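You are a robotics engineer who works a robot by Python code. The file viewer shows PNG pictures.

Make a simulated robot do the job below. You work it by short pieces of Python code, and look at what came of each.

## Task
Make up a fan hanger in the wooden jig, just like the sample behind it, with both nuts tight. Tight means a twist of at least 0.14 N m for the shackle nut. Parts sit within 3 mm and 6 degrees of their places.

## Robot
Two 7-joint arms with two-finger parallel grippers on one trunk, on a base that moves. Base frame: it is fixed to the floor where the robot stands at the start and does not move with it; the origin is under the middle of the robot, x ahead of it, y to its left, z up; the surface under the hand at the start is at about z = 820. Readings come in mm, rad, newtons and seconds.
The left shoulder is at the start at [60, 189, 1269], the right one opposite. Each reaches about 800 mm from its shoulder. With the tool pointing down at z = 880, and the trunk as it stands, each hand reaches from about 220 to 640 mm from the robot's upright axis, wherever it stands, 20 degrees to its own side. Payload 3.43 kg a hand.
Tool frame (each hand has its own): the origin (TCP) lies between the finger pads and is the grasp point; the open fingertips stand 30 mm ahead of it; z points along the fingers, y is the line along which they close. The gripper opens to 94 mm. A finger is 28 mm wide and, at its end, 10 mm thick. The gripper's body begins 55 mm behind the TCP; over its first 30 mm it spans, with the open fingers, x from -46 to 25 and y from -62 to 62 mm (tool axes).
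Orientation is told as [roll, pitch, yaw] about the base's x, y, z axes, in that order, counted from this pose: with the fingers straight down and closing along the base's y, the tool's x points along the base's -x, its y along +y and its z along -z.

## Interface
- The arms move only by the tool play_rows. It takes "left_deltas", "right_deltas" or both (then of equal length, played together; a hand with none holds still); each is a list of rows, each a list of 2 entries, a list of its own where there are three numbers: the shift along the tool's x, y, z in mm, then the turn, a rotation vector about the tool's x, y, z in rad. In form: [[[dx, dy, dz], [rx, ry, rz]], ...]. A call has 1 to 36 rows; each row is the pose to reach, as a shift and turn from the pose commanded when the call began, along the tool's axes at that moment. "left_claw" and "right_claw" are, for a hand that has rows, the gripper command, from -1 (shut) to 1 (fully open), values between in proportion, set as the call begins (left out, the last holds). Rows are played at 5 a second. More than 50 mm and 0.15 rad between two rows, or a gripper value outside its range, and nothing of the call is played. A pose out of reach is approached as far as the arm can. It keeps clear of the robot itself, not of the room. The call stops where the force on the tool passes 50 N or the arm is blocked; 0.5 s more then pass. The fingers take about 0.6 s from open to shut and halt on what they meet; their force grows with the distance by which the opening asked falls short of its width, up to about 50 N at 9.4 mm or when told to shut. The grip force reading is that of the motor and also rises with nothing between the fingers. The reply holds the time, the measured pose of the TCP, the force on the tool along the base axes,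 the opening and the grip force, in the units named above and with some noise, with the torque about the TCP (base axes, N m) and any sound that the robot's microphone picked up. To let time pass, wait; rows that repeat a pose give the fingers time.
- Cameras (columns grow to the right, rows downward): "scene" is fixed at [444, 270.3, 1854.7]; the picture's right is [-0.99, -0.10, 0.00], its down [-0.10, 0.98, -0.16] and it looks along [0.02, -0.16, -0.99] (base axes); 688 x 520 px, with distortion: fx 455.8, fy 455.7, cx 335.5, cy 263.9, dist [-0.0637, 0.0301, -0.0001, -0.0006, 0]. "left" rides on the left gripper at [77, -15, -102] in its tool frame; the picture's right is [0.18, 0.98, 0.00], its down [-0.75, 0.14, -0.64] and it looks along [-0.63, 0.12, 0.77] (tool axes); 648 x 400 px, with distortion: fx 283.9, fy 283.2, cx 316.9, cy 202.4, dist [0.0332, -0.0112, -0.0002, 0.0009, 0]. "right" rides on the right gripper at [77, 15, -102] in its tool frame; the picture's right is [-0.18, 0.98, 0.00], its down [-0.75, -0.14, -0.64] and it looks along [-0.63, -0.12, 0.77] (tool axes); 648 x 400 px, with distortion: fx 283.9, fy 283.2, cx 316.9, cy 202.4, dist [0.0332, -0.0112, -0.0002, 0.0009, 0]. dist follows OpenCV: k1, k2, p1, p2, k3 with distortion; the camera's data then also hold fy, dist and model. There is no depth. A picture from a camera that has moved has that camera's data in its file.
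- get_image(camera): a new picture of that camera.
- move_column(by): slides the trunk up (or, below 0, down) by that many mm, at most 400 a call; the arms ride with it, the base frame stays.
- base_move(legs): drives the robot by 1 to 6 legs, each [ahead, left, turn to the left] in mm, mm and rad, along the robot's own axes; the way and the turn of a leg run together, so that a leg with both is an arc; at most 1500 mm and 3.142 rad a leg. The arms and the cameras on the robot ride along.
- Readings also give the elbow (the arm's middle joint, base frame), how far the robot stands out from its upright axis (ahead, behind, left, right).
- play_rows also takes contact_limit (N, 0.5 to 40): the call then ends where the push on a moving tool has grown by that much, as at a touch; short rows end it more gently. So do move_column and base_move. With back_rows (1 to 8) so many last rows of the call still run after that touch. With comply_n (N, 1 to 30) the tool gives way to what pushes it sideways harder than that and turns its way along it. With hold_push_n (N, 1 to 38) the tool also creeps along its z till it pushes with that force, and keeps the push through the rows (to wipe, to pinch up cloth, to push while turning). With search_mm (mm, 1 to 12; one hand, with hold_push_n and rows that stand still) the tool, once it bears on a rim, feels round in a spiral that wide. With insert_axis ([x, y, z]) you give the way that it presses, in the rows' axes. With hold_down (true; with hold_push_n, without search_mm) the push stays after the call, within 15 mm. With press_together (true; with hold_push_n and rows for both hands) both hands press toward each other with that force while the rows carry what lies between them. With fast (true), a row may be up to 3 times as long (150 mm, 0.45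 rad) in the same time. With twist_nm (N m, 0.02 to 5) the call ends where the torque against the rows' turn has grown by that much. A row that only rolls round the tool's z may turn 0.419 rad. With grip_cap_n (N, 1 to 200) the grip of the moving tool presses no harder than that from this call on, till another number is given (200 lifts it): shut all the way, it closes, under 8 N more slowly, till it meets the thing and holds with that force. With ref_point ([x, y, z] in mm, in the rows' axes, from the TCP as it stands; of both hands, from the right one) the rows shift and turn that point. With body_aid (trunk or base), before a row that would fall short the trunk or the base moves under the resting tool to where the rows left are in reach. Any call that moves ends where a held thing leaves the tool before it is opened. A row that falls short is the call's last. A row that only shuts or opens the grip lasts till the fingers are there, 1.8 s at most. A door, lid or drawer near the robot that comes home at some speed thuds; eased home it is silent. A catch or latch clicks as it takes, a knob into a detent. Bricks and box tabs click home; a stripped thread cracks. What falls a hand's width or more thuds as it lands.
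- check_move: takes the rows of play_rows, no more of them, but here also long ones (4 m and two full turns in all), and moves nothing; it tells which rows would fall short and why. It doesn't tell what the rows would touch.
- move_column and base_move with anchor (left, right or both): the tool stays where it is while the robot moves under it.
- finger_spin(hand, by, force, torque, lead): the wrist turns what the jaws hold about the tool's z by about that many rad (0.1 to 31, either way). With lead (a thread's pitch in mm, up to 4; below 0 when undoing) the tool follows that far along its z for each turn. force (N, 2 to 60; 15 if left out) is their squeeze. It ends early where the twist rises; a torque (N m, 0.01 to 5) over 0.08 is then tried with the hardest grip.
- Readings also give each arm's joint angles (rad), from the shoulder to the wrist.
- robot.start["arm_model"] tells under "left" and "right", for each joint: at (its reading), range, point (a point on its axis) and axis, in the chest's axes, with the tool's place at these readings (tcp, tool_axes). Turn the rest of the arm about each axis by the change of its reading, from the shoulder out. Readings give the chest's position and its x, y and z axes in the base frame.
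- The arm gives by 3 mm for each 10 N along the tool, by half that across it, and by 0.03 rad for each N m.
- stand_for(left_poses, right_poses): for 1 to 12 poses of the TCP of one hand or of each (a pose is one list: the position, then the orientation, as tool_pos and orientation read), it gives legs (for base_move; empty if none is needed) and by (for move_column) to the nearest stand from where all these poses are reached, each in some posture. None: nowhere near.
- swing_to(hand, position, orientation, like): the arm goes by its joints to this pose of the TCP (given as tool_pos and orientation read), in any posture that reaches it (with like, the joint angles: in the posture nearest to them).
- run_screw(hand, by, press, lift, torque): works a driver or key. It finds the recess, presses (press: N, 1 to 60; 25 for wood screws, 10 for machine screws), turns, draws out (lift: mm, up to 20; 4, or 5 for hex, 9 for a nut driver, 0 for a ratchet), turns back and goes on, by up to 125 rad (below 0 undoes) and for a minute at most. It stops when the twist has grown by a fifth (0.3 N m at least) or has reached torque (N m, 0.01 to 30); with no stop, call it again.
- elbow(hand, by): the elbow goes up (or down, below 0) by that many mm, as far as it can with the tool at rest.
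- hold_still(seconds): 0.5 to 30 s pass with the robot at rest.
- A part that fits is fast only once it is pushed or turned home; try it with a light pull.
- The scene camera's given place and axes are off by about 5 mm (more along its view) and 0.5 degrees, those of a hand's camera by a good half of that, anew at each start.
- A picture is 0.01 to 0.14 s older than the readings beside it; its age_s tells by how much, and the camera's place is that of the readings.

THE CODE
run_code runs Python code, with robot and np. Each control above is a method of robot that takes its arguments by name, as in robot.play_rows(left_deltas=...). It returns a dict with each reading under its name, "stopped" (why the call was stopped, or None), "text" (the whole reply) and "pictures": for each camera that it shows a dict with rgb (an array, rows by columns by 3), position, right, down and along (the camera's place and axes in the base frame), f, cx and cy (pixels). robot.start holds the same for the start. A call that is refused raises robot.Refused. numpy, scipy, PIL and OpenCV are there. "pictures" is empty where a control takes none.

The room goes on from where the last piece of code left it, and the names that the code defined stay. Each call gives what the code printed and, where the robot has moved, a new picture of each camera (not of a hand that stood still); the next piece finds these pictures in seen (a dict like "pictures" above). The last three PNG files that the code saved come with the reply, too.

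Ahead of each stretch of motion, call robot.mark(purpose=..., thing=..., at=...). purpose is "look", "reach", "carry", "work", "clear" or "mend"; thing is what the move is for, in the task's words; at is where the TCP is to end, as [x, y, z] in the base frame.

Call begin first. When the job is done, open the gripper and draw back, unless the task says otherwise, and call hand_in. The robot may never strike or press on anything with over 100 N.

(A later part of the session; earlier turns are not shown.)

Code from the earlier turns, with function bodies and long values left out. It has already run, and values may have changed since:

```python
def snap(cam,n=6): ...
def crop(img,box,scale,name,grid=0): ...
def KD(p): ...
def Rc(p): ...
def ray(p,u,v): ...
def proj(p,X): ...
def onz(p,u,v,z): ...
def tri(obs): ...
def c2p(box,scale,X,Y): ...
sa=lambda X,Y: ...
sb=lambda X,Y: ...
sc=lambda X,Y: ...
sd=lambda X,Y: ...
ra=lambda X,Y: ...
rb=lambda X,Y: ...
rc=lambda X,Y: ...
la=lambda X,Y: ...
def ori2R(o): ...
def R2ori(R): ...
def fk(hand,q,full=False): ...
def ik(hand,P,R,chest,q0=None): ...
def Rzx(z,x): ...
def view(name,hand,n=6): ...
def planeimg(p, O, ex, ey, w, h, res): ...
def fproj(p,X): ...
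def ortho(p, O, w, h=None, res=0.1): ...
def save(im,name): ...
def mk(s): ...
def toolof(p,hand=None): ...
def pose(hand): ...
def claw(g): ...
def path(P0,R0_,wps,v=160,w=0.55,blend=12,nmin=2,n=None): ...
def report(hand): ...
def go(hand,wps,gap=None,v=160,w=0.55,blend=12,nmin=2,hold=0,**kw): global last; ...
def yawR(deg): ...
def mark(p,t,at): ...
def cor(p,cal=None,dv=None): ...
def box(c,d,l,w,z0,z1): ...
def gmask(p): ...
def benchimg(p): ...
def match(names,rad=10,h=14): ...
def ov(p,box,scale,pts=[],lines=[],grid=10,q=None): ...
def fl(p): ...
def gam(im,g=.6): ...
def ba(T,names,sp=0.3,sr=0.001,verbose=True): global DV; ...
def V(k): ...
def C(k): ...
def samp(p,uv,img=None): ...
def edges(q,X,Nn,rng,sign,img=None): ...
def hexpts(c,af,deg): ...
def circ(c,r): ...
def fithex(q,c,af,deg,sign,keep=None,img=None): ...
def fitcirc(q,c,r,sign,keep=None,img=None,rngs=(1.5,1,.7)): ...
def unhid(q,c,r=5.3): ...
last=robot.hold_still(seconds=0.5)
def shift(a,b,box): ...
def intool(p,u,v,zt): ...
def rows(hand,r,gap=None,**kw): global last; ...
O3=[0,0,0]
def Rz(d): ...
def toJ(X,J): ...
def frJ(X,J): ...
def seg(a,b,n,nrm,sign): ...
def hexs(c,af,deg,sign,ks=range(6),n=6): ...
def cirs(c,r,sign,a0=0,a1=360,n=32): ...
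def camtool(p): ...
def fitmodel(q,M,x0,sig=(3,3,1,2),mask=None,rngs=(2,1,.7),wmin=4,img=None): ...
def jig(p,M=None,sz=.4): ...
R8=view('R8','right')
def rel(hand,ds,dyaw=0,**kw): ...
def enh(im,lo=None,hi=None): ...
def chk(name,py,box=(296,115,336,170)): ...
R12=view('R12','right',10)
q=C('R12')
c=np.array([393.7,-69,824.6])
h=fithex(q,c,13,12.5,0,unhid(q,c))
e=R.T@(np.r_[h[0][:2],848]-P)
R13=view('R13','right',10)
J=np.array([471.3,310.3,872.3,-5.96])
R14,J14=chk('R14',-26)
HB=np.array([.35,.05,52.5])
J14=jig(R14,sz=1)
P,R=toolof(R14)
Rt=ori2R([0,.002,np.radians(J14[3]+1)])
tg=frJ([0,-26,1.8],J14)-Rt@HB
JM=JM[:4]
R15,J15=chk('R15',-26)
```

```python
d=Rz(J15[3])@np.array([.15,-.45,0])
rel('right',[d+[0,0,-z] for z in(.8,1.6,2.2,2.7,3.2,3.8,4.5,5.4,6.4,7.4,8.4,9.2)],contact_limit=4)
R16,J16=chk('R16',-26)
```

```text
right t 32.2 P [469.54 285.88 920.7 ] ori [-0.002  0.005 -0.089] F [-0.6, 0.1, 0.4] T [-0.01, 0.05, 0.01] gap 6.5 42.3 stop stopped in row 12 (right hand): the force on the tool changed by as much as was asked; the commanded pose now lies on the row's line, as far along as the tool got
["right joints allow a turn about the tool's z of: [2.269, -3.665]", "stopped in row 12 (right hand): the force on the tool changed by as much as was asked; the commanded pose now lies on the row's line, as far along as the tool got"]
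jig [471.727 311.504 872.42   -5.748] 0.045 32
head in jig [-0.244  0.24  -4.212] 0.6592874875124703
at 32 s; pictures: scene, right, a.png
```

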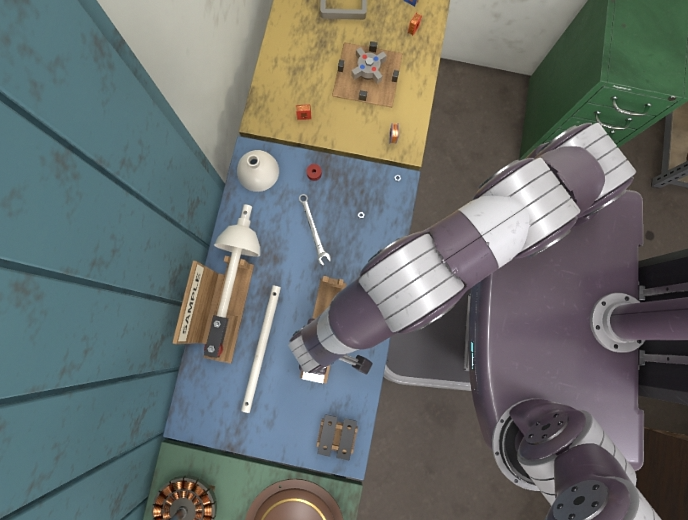

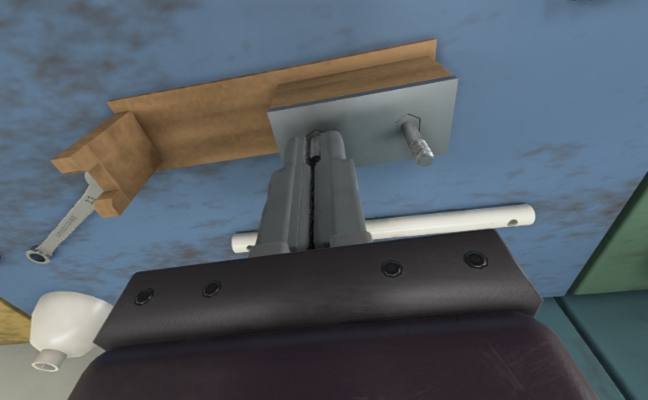

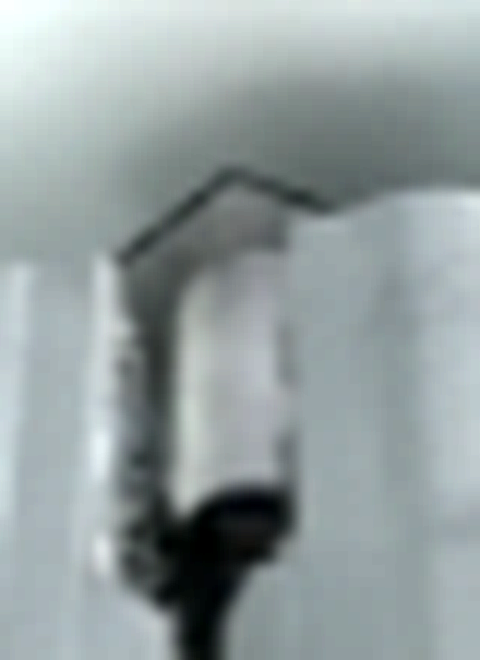

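```python
cs=np.array([onz(V('L0'),*la(*c)[1:],832) for c in[(1074,245),(1274,300),(1250,358),(1056,305)]]);print(cs,np.linalg.norm(cs-np.roll(cs,1,0),axis=1))
def go2(wl,wr,gl=None,gr=None,v=170,w=.55,blend=12,hold=2,**kw):
    global last
    pl,pr=pose('left'),pose('right');n=max(len(path(*pl,wl,v,w,blend)),len(path(*pr,wr,v,w,blend)));n=min(n,36-hold)
    a=path(*pl,wl,v,w,blend,n=n);b=path(*pr,wr,v,w,blend,n=n);k={'left_deltas':a+a[-1:]*hold,'right_deltas':b+b[-1:]*hold}
    if gl is not None:k['left_claw']=claw(gl)
    if gr is not None:k['right_claw']=claw(gr)
    last=robot.play_rows(**k,**kw);report('left');report('right')
mark('clear','second bolt',[469.5,286,968])
rows('right',[[O3,O3]],gap=44)
P,R=pose('right')
mark('reach','lower shackle plate (left hand) and bobbin (right hand)',[434,473.5,900])
go2([([432,482,960],yawR(-5.8)),([434,473.5,900],yawR(-5.8))],[(P+[0,0,52],R),([521,-90,945],yawR(-6)),([524.4,-110.5,895],yawR(-6))],v=190,blend=11,hold=3)
L2=view('L2','left',10);R17=view('R17','right',10)
save(ov(L2,(220,50,420,190),7),'a.png');save(ov(R17,(260,90,380,190),7),'b.png')
```

```text
[[415.737 433.63  832.   ]
 [424.357 516.72  832.   ]
 [452.313 514.631 832.   ]
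 [442.695 430.644 832.   ]] [27.123 83.535 28.034 84.536]
right t 32.8 P [469.55 285.78 920.76] ori [-0.003  0.006 -0.089] F [-0.7, -0.7, 0.3] T [0.0, 0.0, 0.01] gap 44.5 0.0 stop None
["right joints allow a turn about the tool's z of: [2.269, -3.665]"]
left t 36.7 P [431.71 472.18 900.89] ori [ 0.002  0.002 -0.102] F [-0.1, 0.2, -0.4] T [-0.02, -0.01, -0.01] gap 94.0 0.0 stop None
["left joints allow a turn about the tool's z of: [5.411, -6.109]", "right joints allow a turn about the tool's z of: [3.142, -2.793]"]
right t 36.7 P [ 525.08 -110.08  893.15] ori [-0.001 -0.002 -0.098] F [0.0, 0.3, 0.4] T [0.01, 0.04, 0.01] gap 44.5 0.0 stop None
["left joints allow a turn about the tool's z of: [5.411, -6.109]", "right joints allow a turn about the tool's z of: [3.142, -2.793]"]
at 37 s; pictures: scene, right, left, a.png, b.png
```

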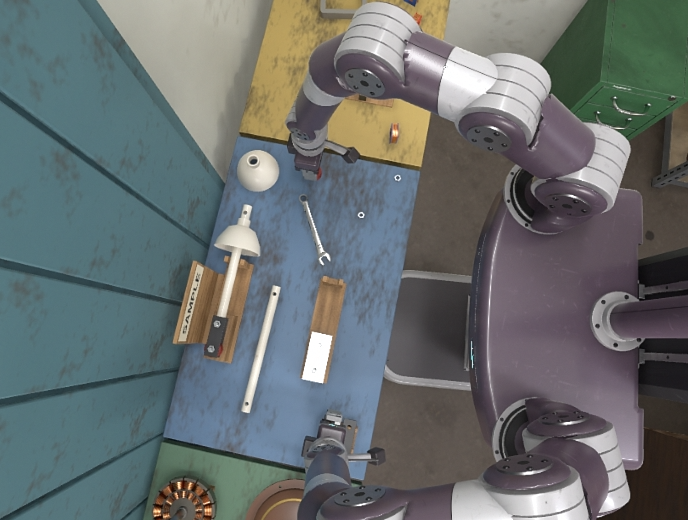

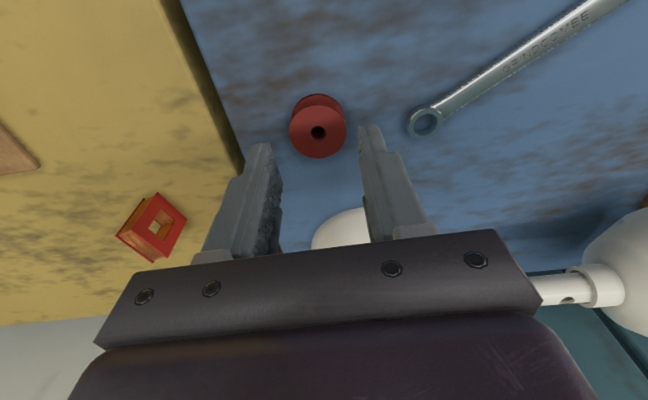

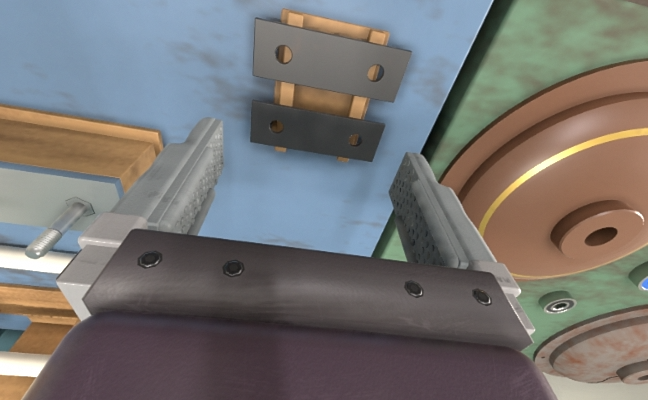

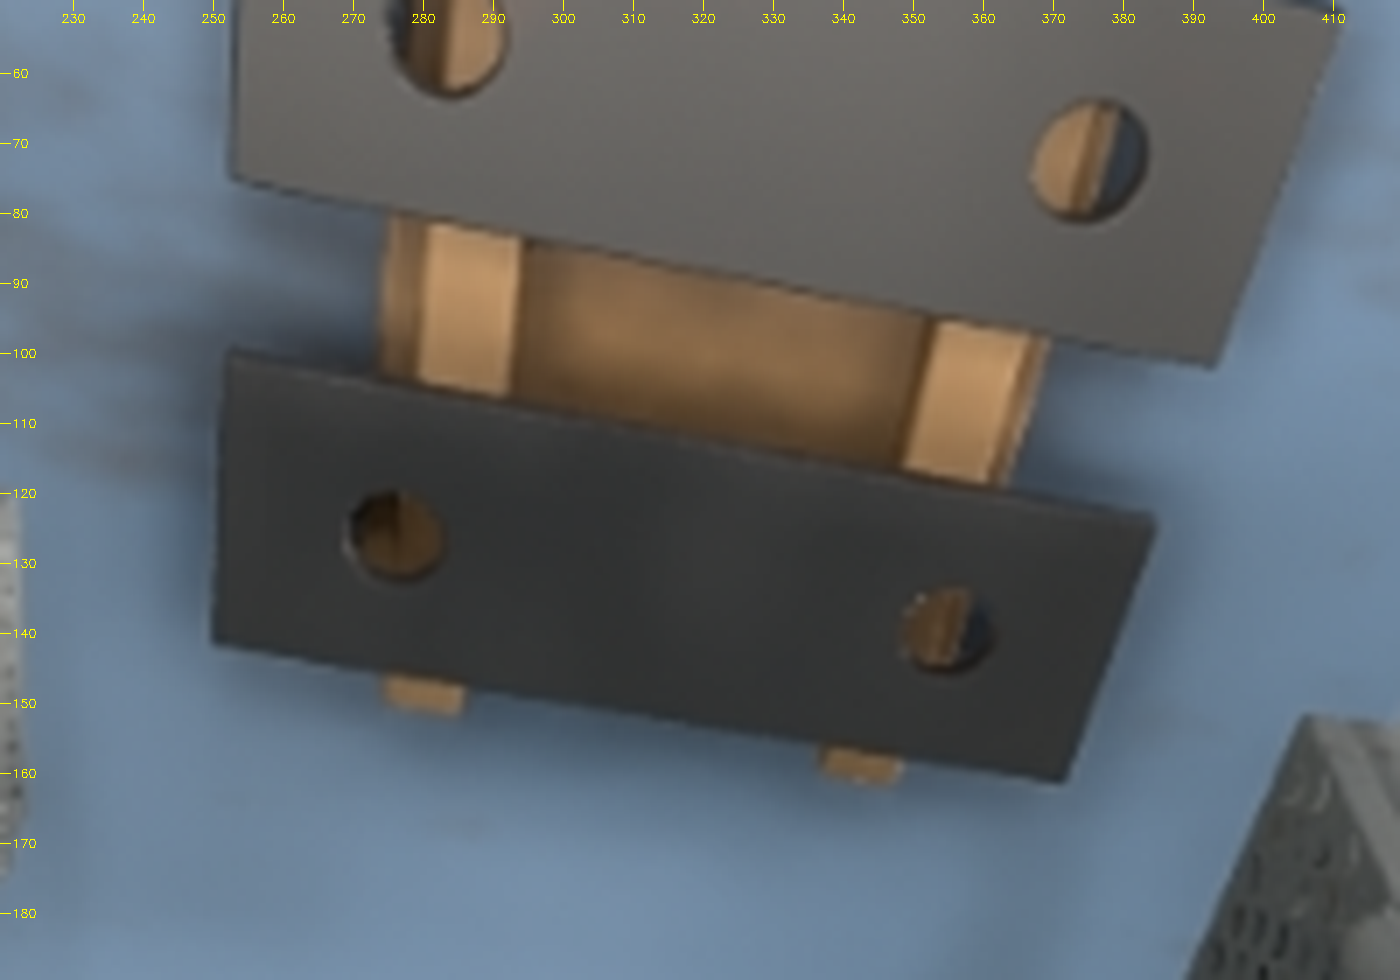

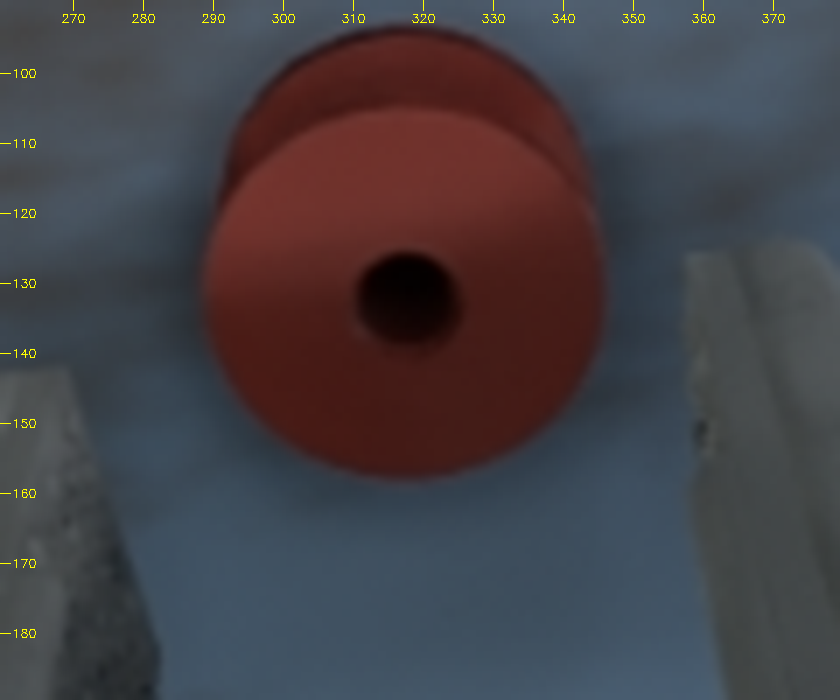

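```python
PM=[seg([-14,-38,0],[-14,38,0],16,[-1,0,0],1),seg([14,-38,0],[14,38,0],16,[1,0,0],1),seg([-11,-42,0],[11,-42,0],8,[0,-1,0],1),seg([-11,42,0],[11,42,0],8,[0,1,0],1)]
PM[0][0][:,2]=-2
q=C('L2')
PL1,*r=fitmodel(q,PM,[434,473.5,832,-5.8],(3,3,2,3),rngs=(3,1.5,.7));print(PL1,r)
PL2,*r=fitmodel(q,PM,[392,477.6,832,-5.8],(3,3,2,3),rngs=(3,1.5,.7));print(PL2,r)
rb_=lambda p:p['rgb'][...,0].astype(np.float32)-p['rgb'][...,2]
for PLx in(PL1,PL2):
  for s in(-1,1):
    f=fitcirc(q,frJ([0,26*s,0],PLx),4.6,0);print(f,toJ(np.r_[f[0][:2],PLx[2]],PLx))
q=C('R17');print(fitcirc(q,[524.4,-110.5,838],17,-1,img=rb_(R17),rngs=(3,1.5,.7),keep=lambda n:n[:,0]>-.3),fitcirc(q,[524.4,-110.5,838],4.5,1,rngs=(2,1,.7)),fitcirc(q,[524.4,-110.5,819.3],17,1,rngs=(2,1,.7),keep=lambda n:n[:,0]<-.2))
```

```text
[434.276 474.368 833.442  -5.76 ] [0.054, 47]
[392.446 478.585 834.024  -5.74 ] [0.072, 48]
(array([431.421, 448.574,   4.072]), 0.105, 48) [ -0.252 -25.95    0.   ]
(array([436.859, 500.151,   4.616]), 0.158, 48) [-0.018 25.913  0.   ]
(array([389.603, 452.616,   4.459]), 0.152, 48) [ -0.232 -26.124   0.   ]
(array([394.966, 504.703,   4.543]), 0.101, 48) [-0.105 26.239  0.   ]
(array([ 523.495, -109.508,   17.322]), 0.059, 29) (array([ 522.978, -109.207,    4.299]), 0.052, 48) (array([ 523.697, -109.509,   17.415]), 0.044, 20)
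at 37 s; pictures: none, as the robot has not moved
```

```python
mark('reach','lower shackle plate (left hand) and bobbin (right hand)',[434.2,474.4,858.5])
go2([([433.8,474.2,870],yawR(-5.76)),([433.8,474.2,858.5],yawR(-5.76))],[([523.8,-109.5,865],yawR(-6)),([523.8,-109.5,851.8],yawR(-6))],v=60,blend=4,hold=2)
L3=view('L3','left',10);R18=view('R18','right',10)
x,*r=fitmodel(C('L3'),PM,PL1,(3,3,2,3),gmask(L3),rngs=(3,1.5,.7));P,R=toolof(L3);print(x,r,R.T@(x[:3]-P),np.degrees(R2ori(R)[2]))
q=C('R18');f=fitcirc(q,[523.5,-109.5,838],4.3,1,rngs=(2,1,.7));P,R=toolof(R18);print(f,R.T@(np.r_[f[0][:2],838]-P))
save(ov(L3,(200,90,420,210),6),'a.png');save(gam(ov(R18,(260,110,380,210),7)),'b.png')
```

```text
left t 38.0 P [432.92 472.74 857.51] ori [ 0.002  0.003 -0.104] F [-1.1, -0.8, 0.4] T [0.01, 0.01, -0.01] gap 94.0 0.1 stop None
["left joints allow a turn about the tool's z of: [5.411, -6.109]", "right joints allow a turn about the tool's z of: [3.142, -2.793]"]
right t 38.0 P [ 522.82 -111.73  853.42] ori [ 0.    -0.    -0.108] F [0.2, 0.0, -0.5] T [0.01, -0.03, -0.01] gap 44.5 0.0 stop None
["left joints allow a turn about the tool's z of: [5.411, -6.109]", "right joints allow a turn about the tool's z of: [3.142, -2.793]"]
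[434.239 472.778 833.162  -5.928] [0.05, 31] [-1.378  0.128 24.343] -5.962391258148
(array([ 522.434, -110.614,    4.274]), 0.052, 48) [ 0.509  1.063 15.421]
at 38 s; pictures: scene, right, left, a.png, b.png
```

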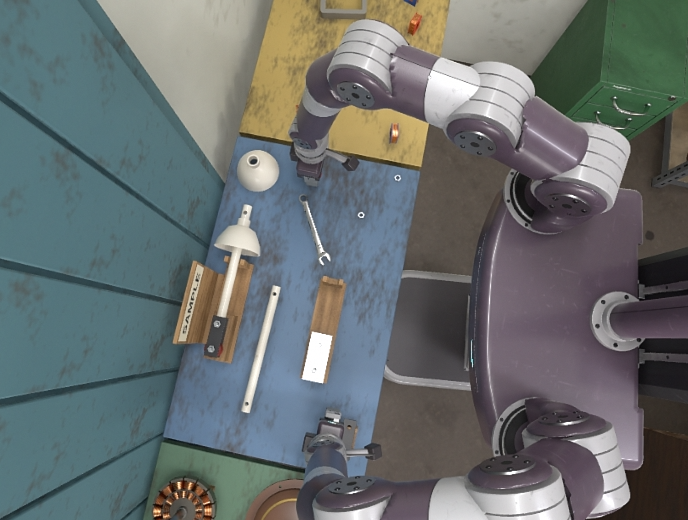

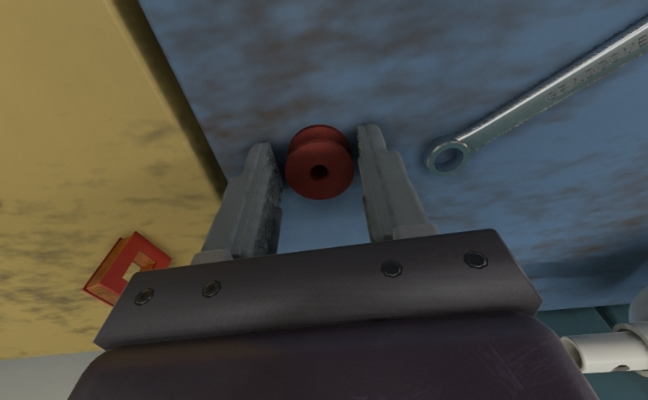

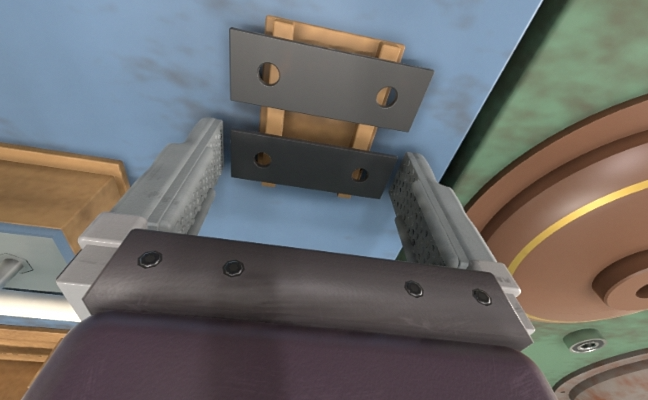

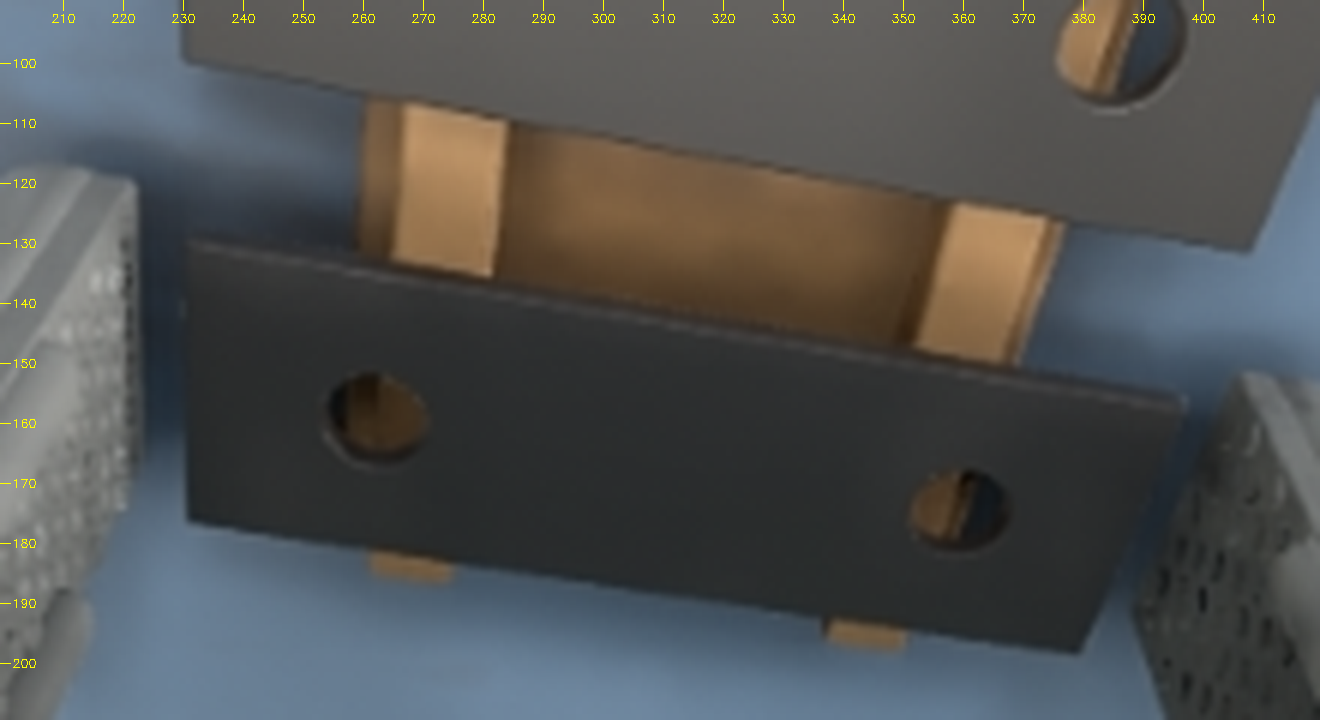

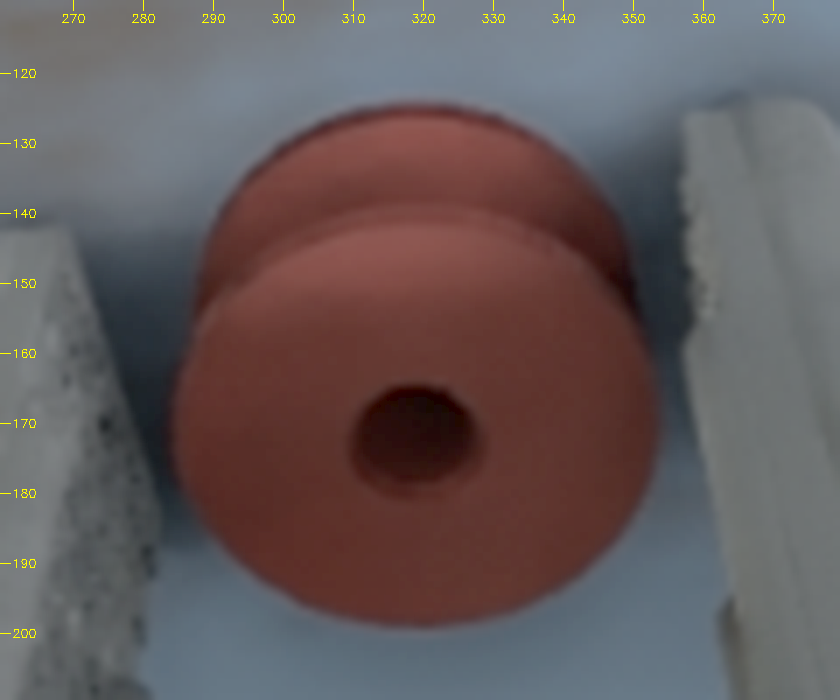

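```python
last=robot.play_rows(right_deltas=[[[0,.6,2.8],O3]])
last=robot.play_rows(left_deltas=[[O3,O3]],right_deltas=[[O3,O3]],left_claw=-1,right_claw=-1,grip_cap_n=25);report('left');report('right')
L4=view('L4','left',10);R19=view('R19','right',10)
x,*r=fitmodel(C('L4'),PM[:2]+[cirs([0,-26,0],4.5,0),cirs([0,26,0],4.5,0)],x,(3,3,.3,3),rngs=(2,1,.7));P,R=toolof(L4);print(x,r,R.T@(x[:3]-P),np.degrees(R2ori(R)[2]))
```

```text
left t 39.6 P [433.85 473.33 858.23] ori [ 0.003  0.002 -0.102] F [0.0, 0.4, 2.5] T [0.01, -0.01, 0.02] gap 83.3 23.7 stop None
["left joints allow a turn about the tool's z of: [5.411, -6.109]", "right joints allow a turn about the tool's z of: [3.142, -2.793]"]
right t 39.6 P [ 523.46 -110.33  850.31] ori [ 0.     0.004 -0.106] F [-0.4, 0.2, -0.1] T [0.0, 0.0, -0.02] gap 34.0 22.1 stop None
["left joints allow a turn about the tool's z of: [5.411, -6.109]", "right joints allow a turn about the tool's z of: [3.142, -2.793]"]
[435.333 473.733 833.281  -5.807] [0.094, 95] [-1.468  0.474 24.951] -5.820833440705119
at 40 s; pictures: scene, right, left
```

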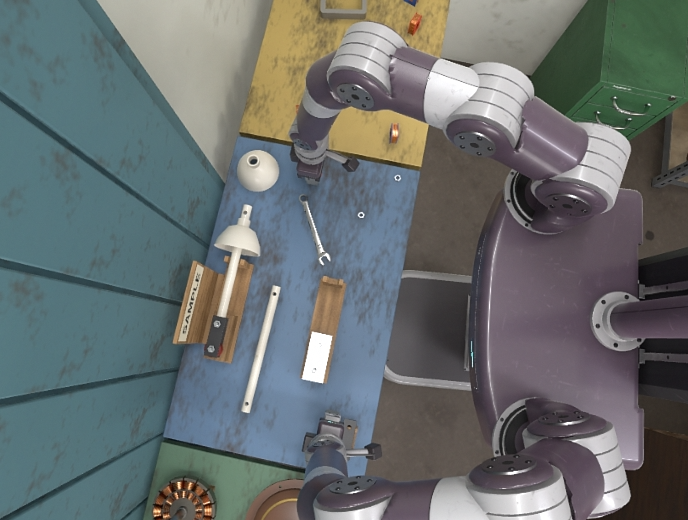

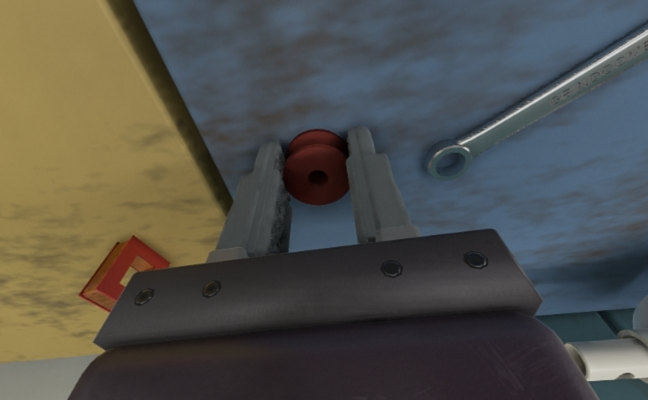

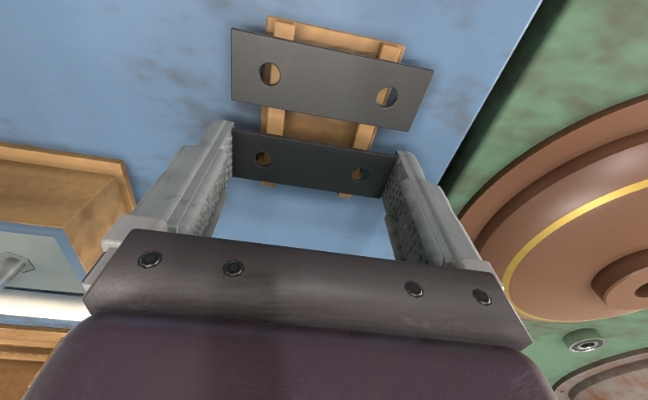

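```python
HP=np.array([-1.45,.4,24.8])
Rt=yawR(-5.9);tg=frJ([0,0,37.5+38],J)-Rt@HP
mark('carry','lower shackle plate',frJ([0,0,5],J)-Rt@HP)
Pl,_=pose('left');Pr,_=pose('right')
go2([(Pl+[0,0,60],Rt),(Pl+[8,-35,116],Rt),(tg,Rt)],[(Pr+[0,0,60],Rt),(Pr+[-8,45,116],Rt),([495,95,972],Rt)],v=160,blend=14,hold=3)
L5=view('L5','left',12);R20=view('R20','right',6)
J5=jig(L5,sz=1.5)
save(ov(L5,(210,60,420,210),6,[],[circ(frJ([0,s*26,37.5],J5),3.2) for s in(-1,1)]+[hexpts(frJ([0,s*26,0],J5),13.4,J5[3]) for s in(-1,1)]),'a.png')
```

```text
left t 42.3 P [470.56 309.23 973.46] ori [-0.003 -0.001 -0.1  ] F [-0.3, 0.2, -0.4] T [-0.01, -0.01, 0.04] gap 83.3 23.7 stop None
["left joints allow a turn about the tool's z of: [3.142, -2.793]", "right joints allow a turn about the tool's z of: [2.618, -3.316]"]
right t 42.3 P [494.62  96.08 972.94] ori [ 0.007  0.001 -0.107] F [-0.5, 0.2, 0.2] T [0.02, -0.01, -0.01] gap 34.0 21.7 stop None
["left joints allow a turn about the tool's z of: [3.142, -2.793]", "right joints allow a turn about the tool's z of: [2.618, -3.316]"]
jig [471.649 309.42  872.696  -5.771] 0.053 40
at 42 s; pictures: scene, right, left, a.png
```

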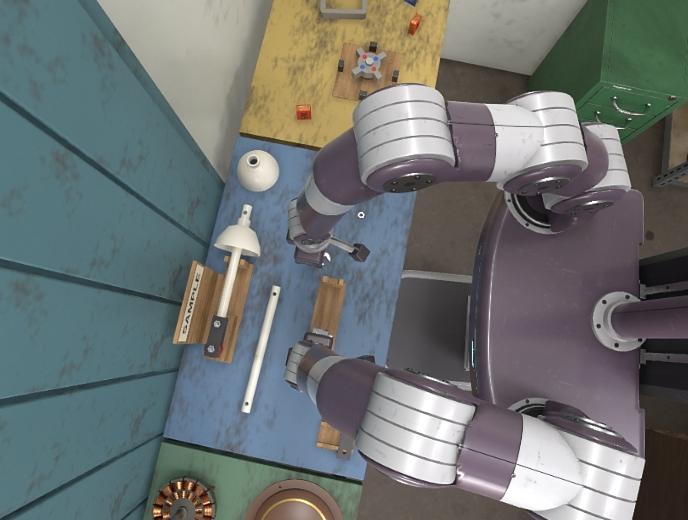

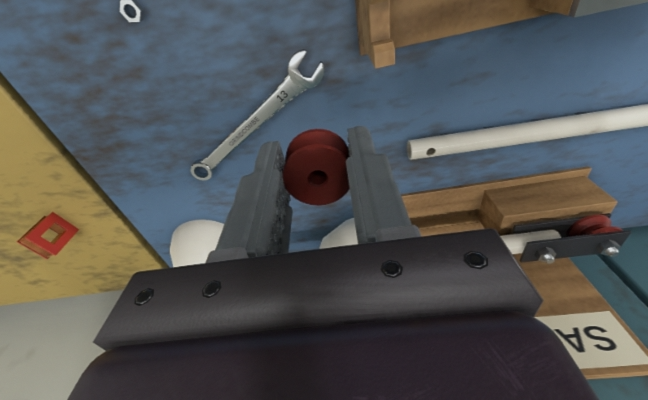

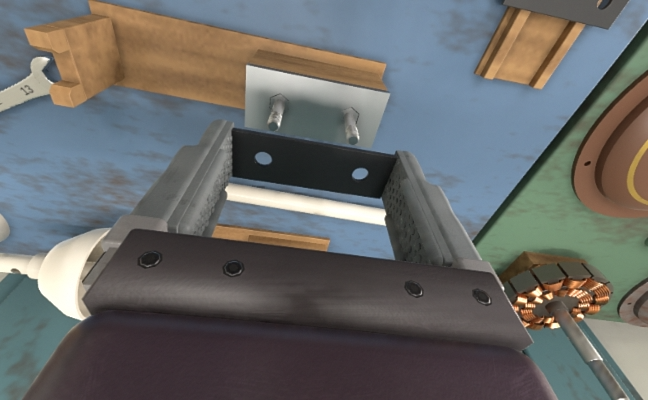

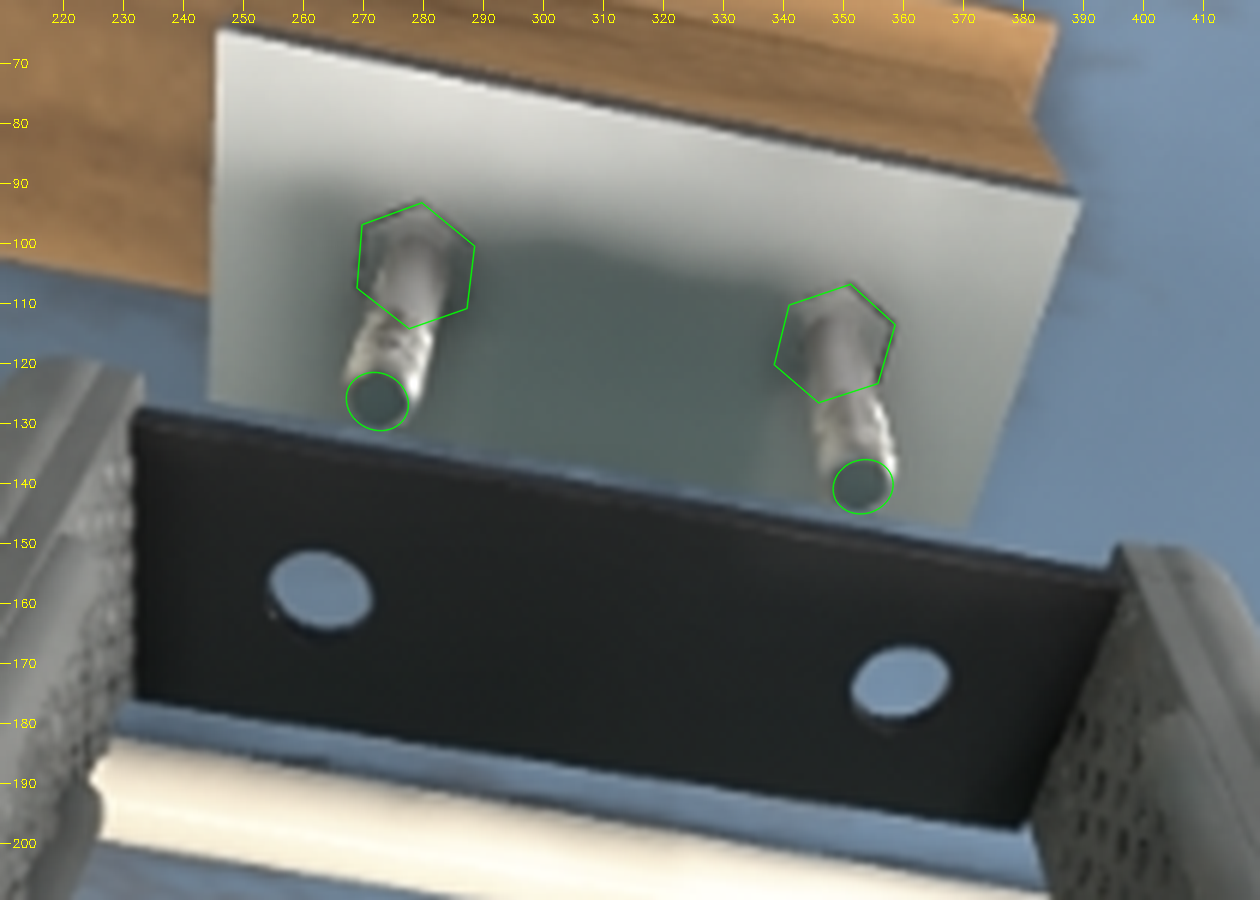

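```python
PH=PM[:2]+[cirs([0,s*26,0],4.5,-1,105,255,12) for s in(-1,1)]+[cirs([0,s*26,-2],4.5,-1,-70,75,12) for s in(-1,1)]
def plate_in_hand(p):
    P,R=toolof(p);x,*r=fitmodel(cor(p),PH,np.r_[P+R@HP,np.degrees(R2ori(R)[2])],(3,3,2,3),rngs=(2,1,.7));h=R.T@(x[:3]-P);print('plate in tool',h,r,x[3]-np.degrees(R2ori(R)[2]));return h,x[3]-np.degrees(R2ori(R)[2])
HP,dy=plate_in_hand(L5)
for s in(-1,1):
    f=fitcirc(C('L5'),frJ([0,s*26,37.5],J5),3,1,rngs=(1,.7),keep=lambda n:n[:,0]<.3);print(f,toJ(np.r_[f[0][:2],910],J5))
Rt=ori2R([.002,.002,np.radians(J5[3]-dy)]);tg=frJ([0,0,37.5+2+3],J5)-Rt@HP
go('left',[(tg,Rt)],v=45,hold=3)
L6=view('L6','left',12);JM3=JM[:3];JM3[1]=seg([-20,-50.1,0],[0,-50.1,0],8,[0,-1,0],-1)
J6=jig(L6,JM3,sz=1);P,R=toolof(L6);print(toJ(P+R@HP,J6),np.degrees(R2ori(R)[2])+dy-J6[3])
save(gam(ov(L6,(210,60,420,210),6,[],[circ(frJ([0,s*26,37.5],J6),3.2) for s in(-1,1)]),.8),'a.png')
```

```text
plate in tool [-1.329  0.181 24.736] [0.057, 80] 0.17880856597682016
(array([468.709, 283.825,   2.976]), 0.066, 29) [ -0.351 -25.761  37.304]
(array([474.072, 334.987,   2.964]), 0.115, 29) [-0.16  25.681 37.304]
left t 43.8 P [467.4  309.76 938.96] ori [-0.003  0.004 -0.109] F [0.8, 0.2, 0.2] T [0.0, 0.03, 0.01] gap 83.3 23.7 stop None
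["left joints allow a turn about the tool's z of: [3.142, -2.793]"]
jig [471.039 309.165 871.561  -5.785] 0.053 31
[-2.445  0.328 42.662] -0.2792317525514738
at 44 s; pictures: scene, left, a.png
```

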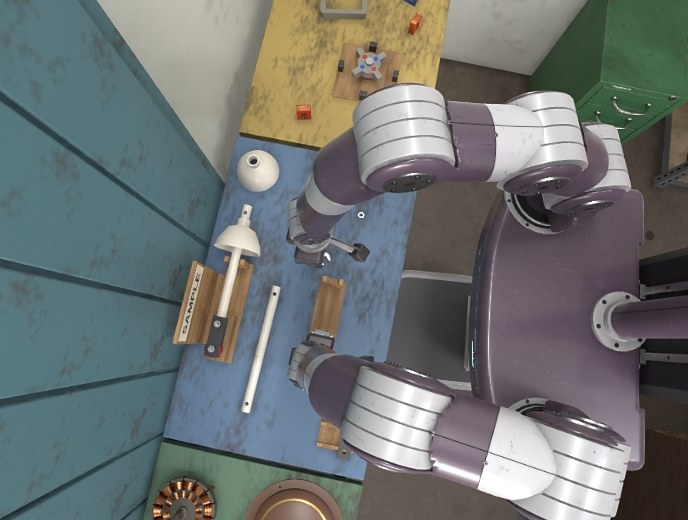

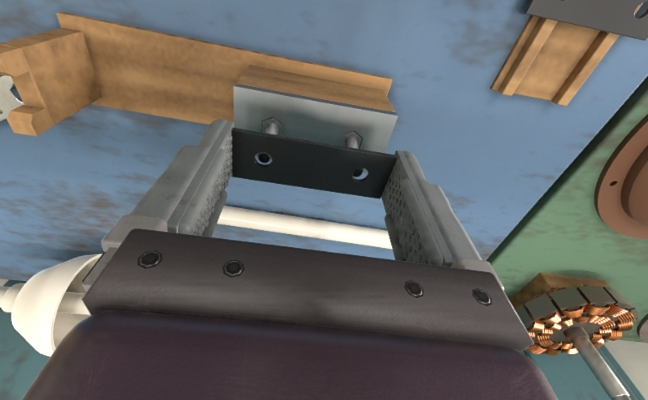

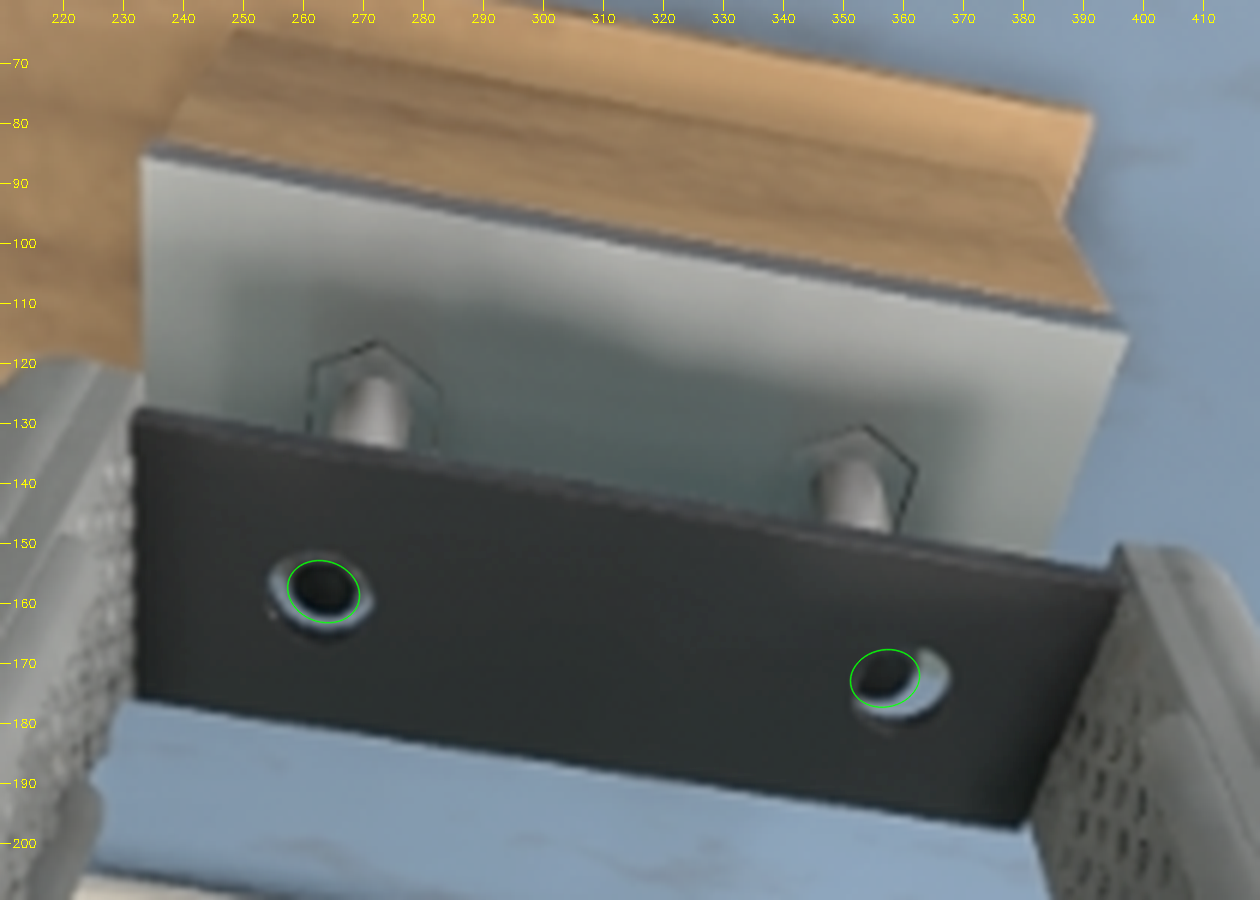

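```python
d=Rz(J6[3])@np.array([1.3,-.3,0])
rel('left',[d*.6+[0,0,-.6],d+[0,0,-1.2],d+[0,0,-1.4],d+[0,0,-1.5],d+[0,0,-1.5]],dyaw=.2)
def pchk(name):
    p=view(name,'left',10);Jn=jig(p,JM3,sz=1);P,R=toolof(p);e=toJ(P+R@HP,Jn);print('plate in jig',e,np.degrees(R2ori(R)[2])+dy-Jn[3])
    save(gam(ov(p,(210,80,420,220),6,[],[circ(frJ([0,s*26,37.5],Jn),3.2) for s in(-1,1)]),.8),'a.png');return p,Jn,e
L7,J7,e=pchk('L7')
```

```text
left t 44.9 P [470.15 310.   938.57] ori [-0.002  0.003 -0.11 ] F [1.3, -1.1, -1.0] T [0.03, -0.02, -0.03] gap 83.3 23.8 stop None
["left joints allow a turn about the tool's z of: [3.142, -2.793]"]
jig [472.213 309.385 873.48   -5.802] 0.053 32
plate in jig [-0.849  0.515 40.354] -0.32936403859987085
at 45 s; pictures: scene, a.png
```

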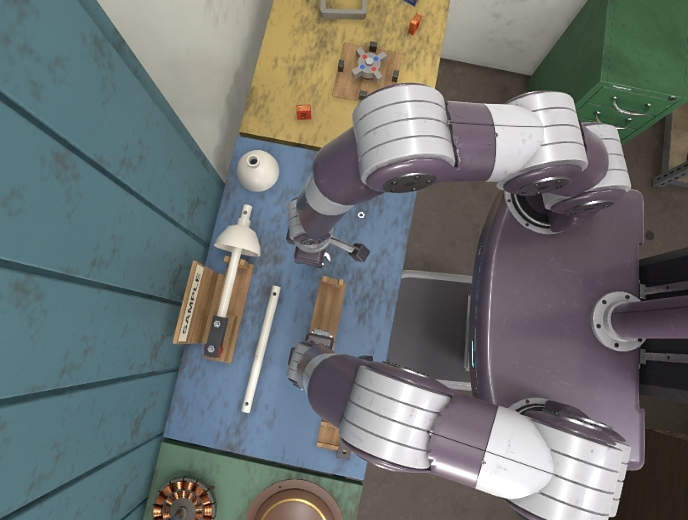

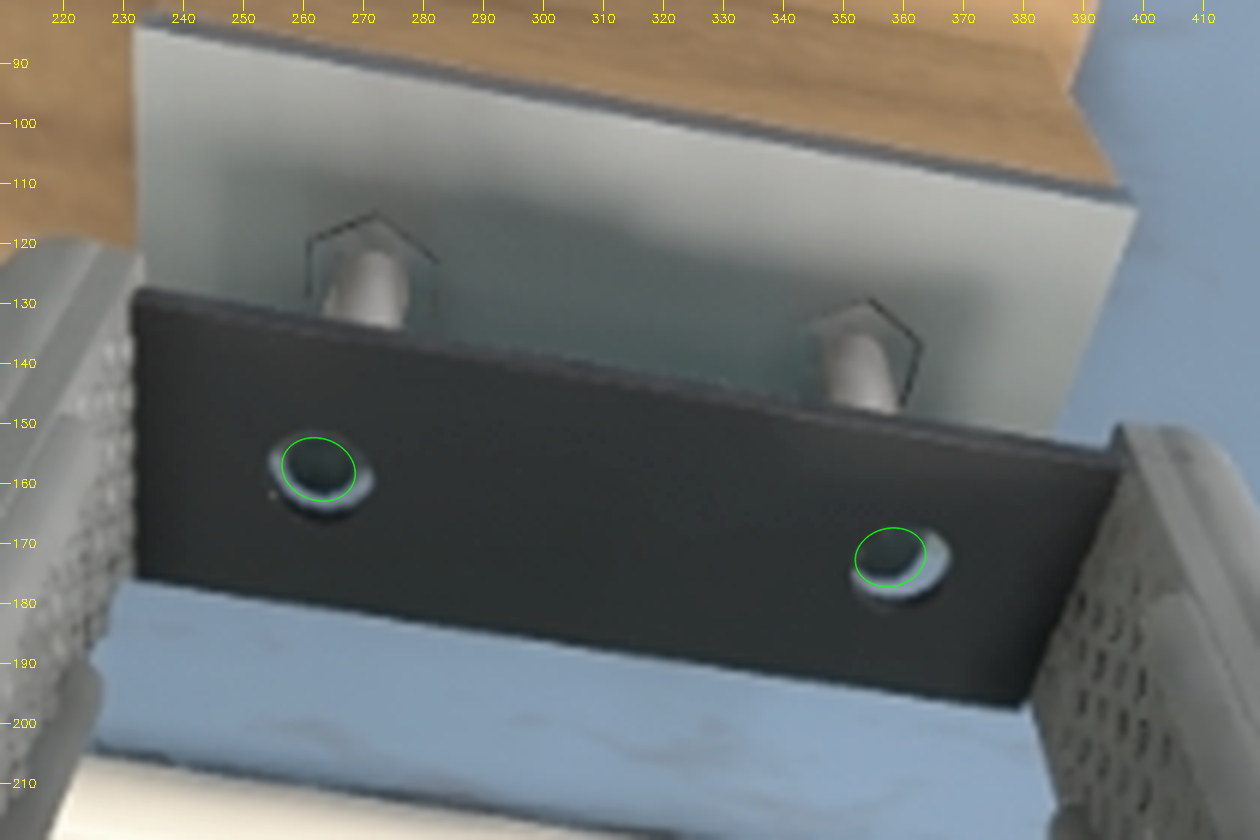

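```python
d=Rz(J7[3])@np.array([.35,-.35,0])
rel('left',[d+[0,0,-z] for z in(.8,1.8,3,4.5,7,10.5,14.5,19,23.5,27.5,30.5,32.5,34,34.6)],dyaw=.15,contact_limit=4)
L8,J8,e=pchk('L8')
```

```text
left t 48.3 P [470.67 310.33 904.34] ori [-0.002  0.006 -0.101] F [-0.2, 0.9, -0.7] T [0.0, -0.01, -0.03] gap 83.3 23.5 stop stopped in row 14 (left hand): the force on the tool changed by as much as was asked; the commanded pose now lies on the row's line, as far along as the tool got
["left joints allow a turn about the tool's z of: [3.142, -2.793]", "stopped in row 14 (left hand): the force on the tool changed by as much as was asked; the commanded pose now lies on the row's line, as far along as the tool got"]
jig [471.686 310.261 872.339  -5.774] 0.048 20
plate in jig [0.175 0.106 7.256] 0.17885732244230912
at 48 s; pictures: scene, left, a.png
```

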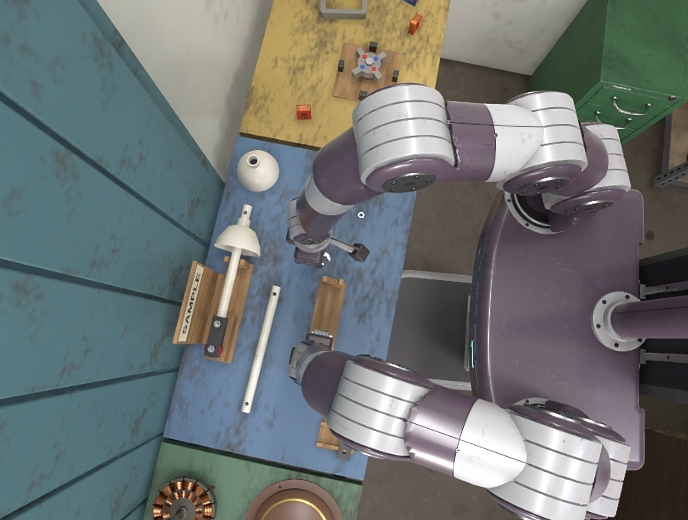

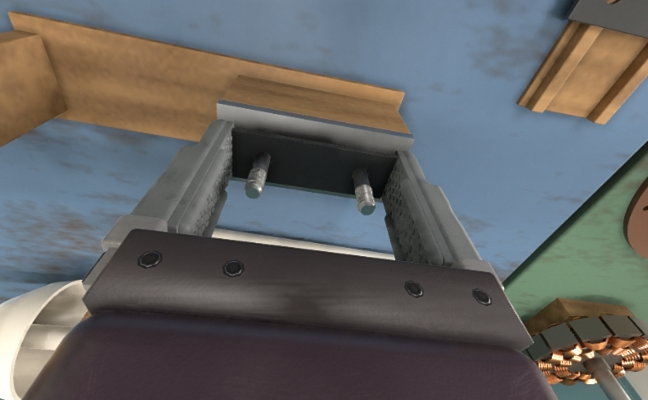

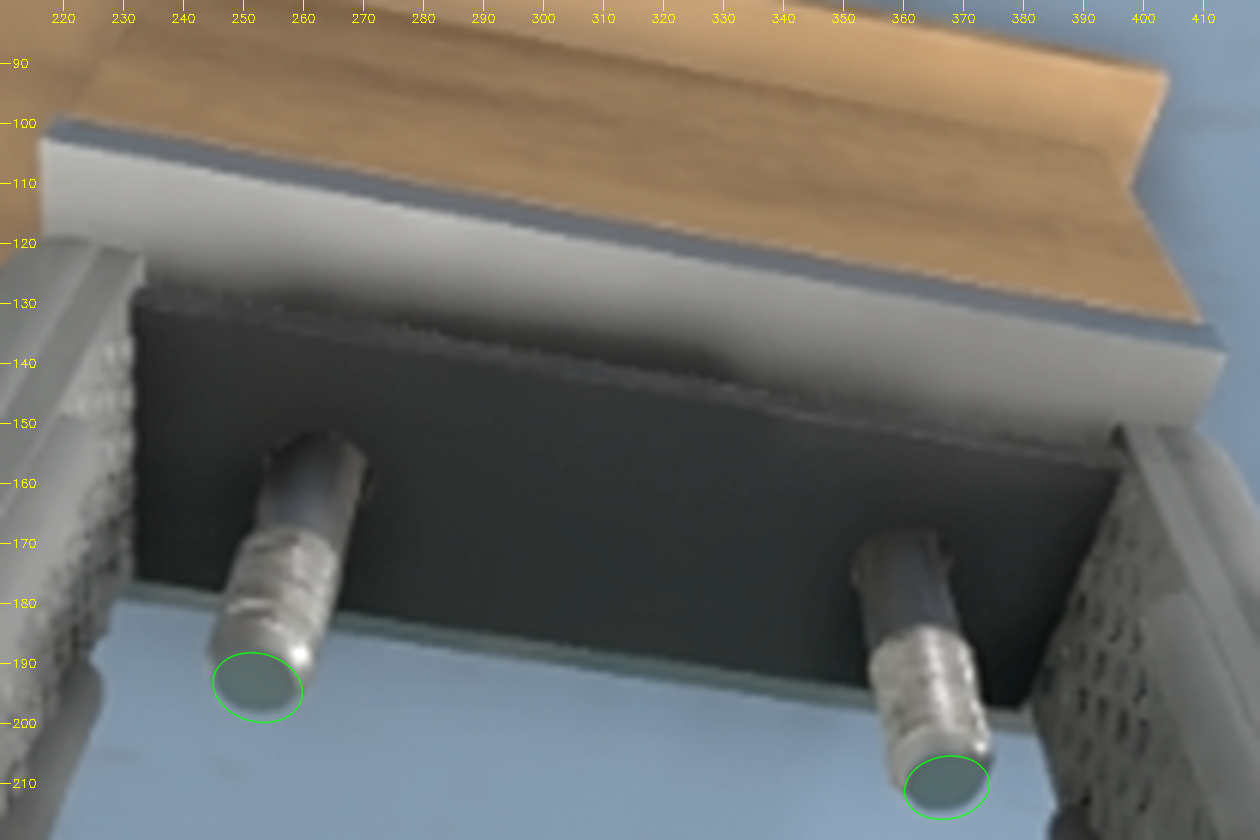

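```python
mark('clear','lower shackle plate',[471,310,955])
rows('left',[[[0,0,-.5],O3]],gap=94)
P,R=pose('left')
go('left',[(P+[0,0,46],R)],v=110)
mark('reach','down rod',[606,370,852])
go2([([520,335,975],yawR(-40)),([600,368,950],yawR(-92)),([606,370,895],yawR(-97.5))],[([385,70,1000],yawR(45))],gl=34,v=170,w=.52,blend=14,hold=3)
L9=view('L9','left',10);R21=view('R21','right',6)
save(ov(L9,(260,0,400,200),5),'a.png')
```

```text
left t 48.7 P [471.85 309.66 904.31] ori [-0.004  0.006 -0.101] F [0.6, 1.1, 0.1] T [-0.01, -0.03, 0.01] gap 94.1 0.0 stop None
["left joints allow a turn about the tool's z of: [3.142, -2.793]"]
left t 49.8 P [470.65 309.42 952.13] ori [-0.004  0.003 -0.101] F [-0.5, 0.2, -0.4] T [-0.01, -0.03, -0.04] gap 94.1 0.0 stop None
["left joints allow a turn about the tool's z of: [3.142, -2.793]"]
left t 53.9 P [606.45 369.6  894.56] ori [ 0.001  0.003 -1.699] F [-0.1, 0.2, -0.3] T [0.0, -0.02, 0.0] gap 33.6 0.1 stop None
["left joints allow a turn about the tool's z of: [1.222, -4.538]", "right joints allow a turn about the tool's z of: [6.283, -5.236]"]
right t 53.9 P [384.59  68.78 998.43] ori [-0.002 -0.003  0.784] F [1.0, 0.4, -0.3] T [0.04, -0.01, 0.01] gap 34.0 22.7 stop None
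["left joints allow a turn about the tool's z of: [1.222, -4.538]", "right joints allow a turn about the tool's z of: [6.283, -5.236]"]
at 54 s; pictures: scene, right, left, a.png
```

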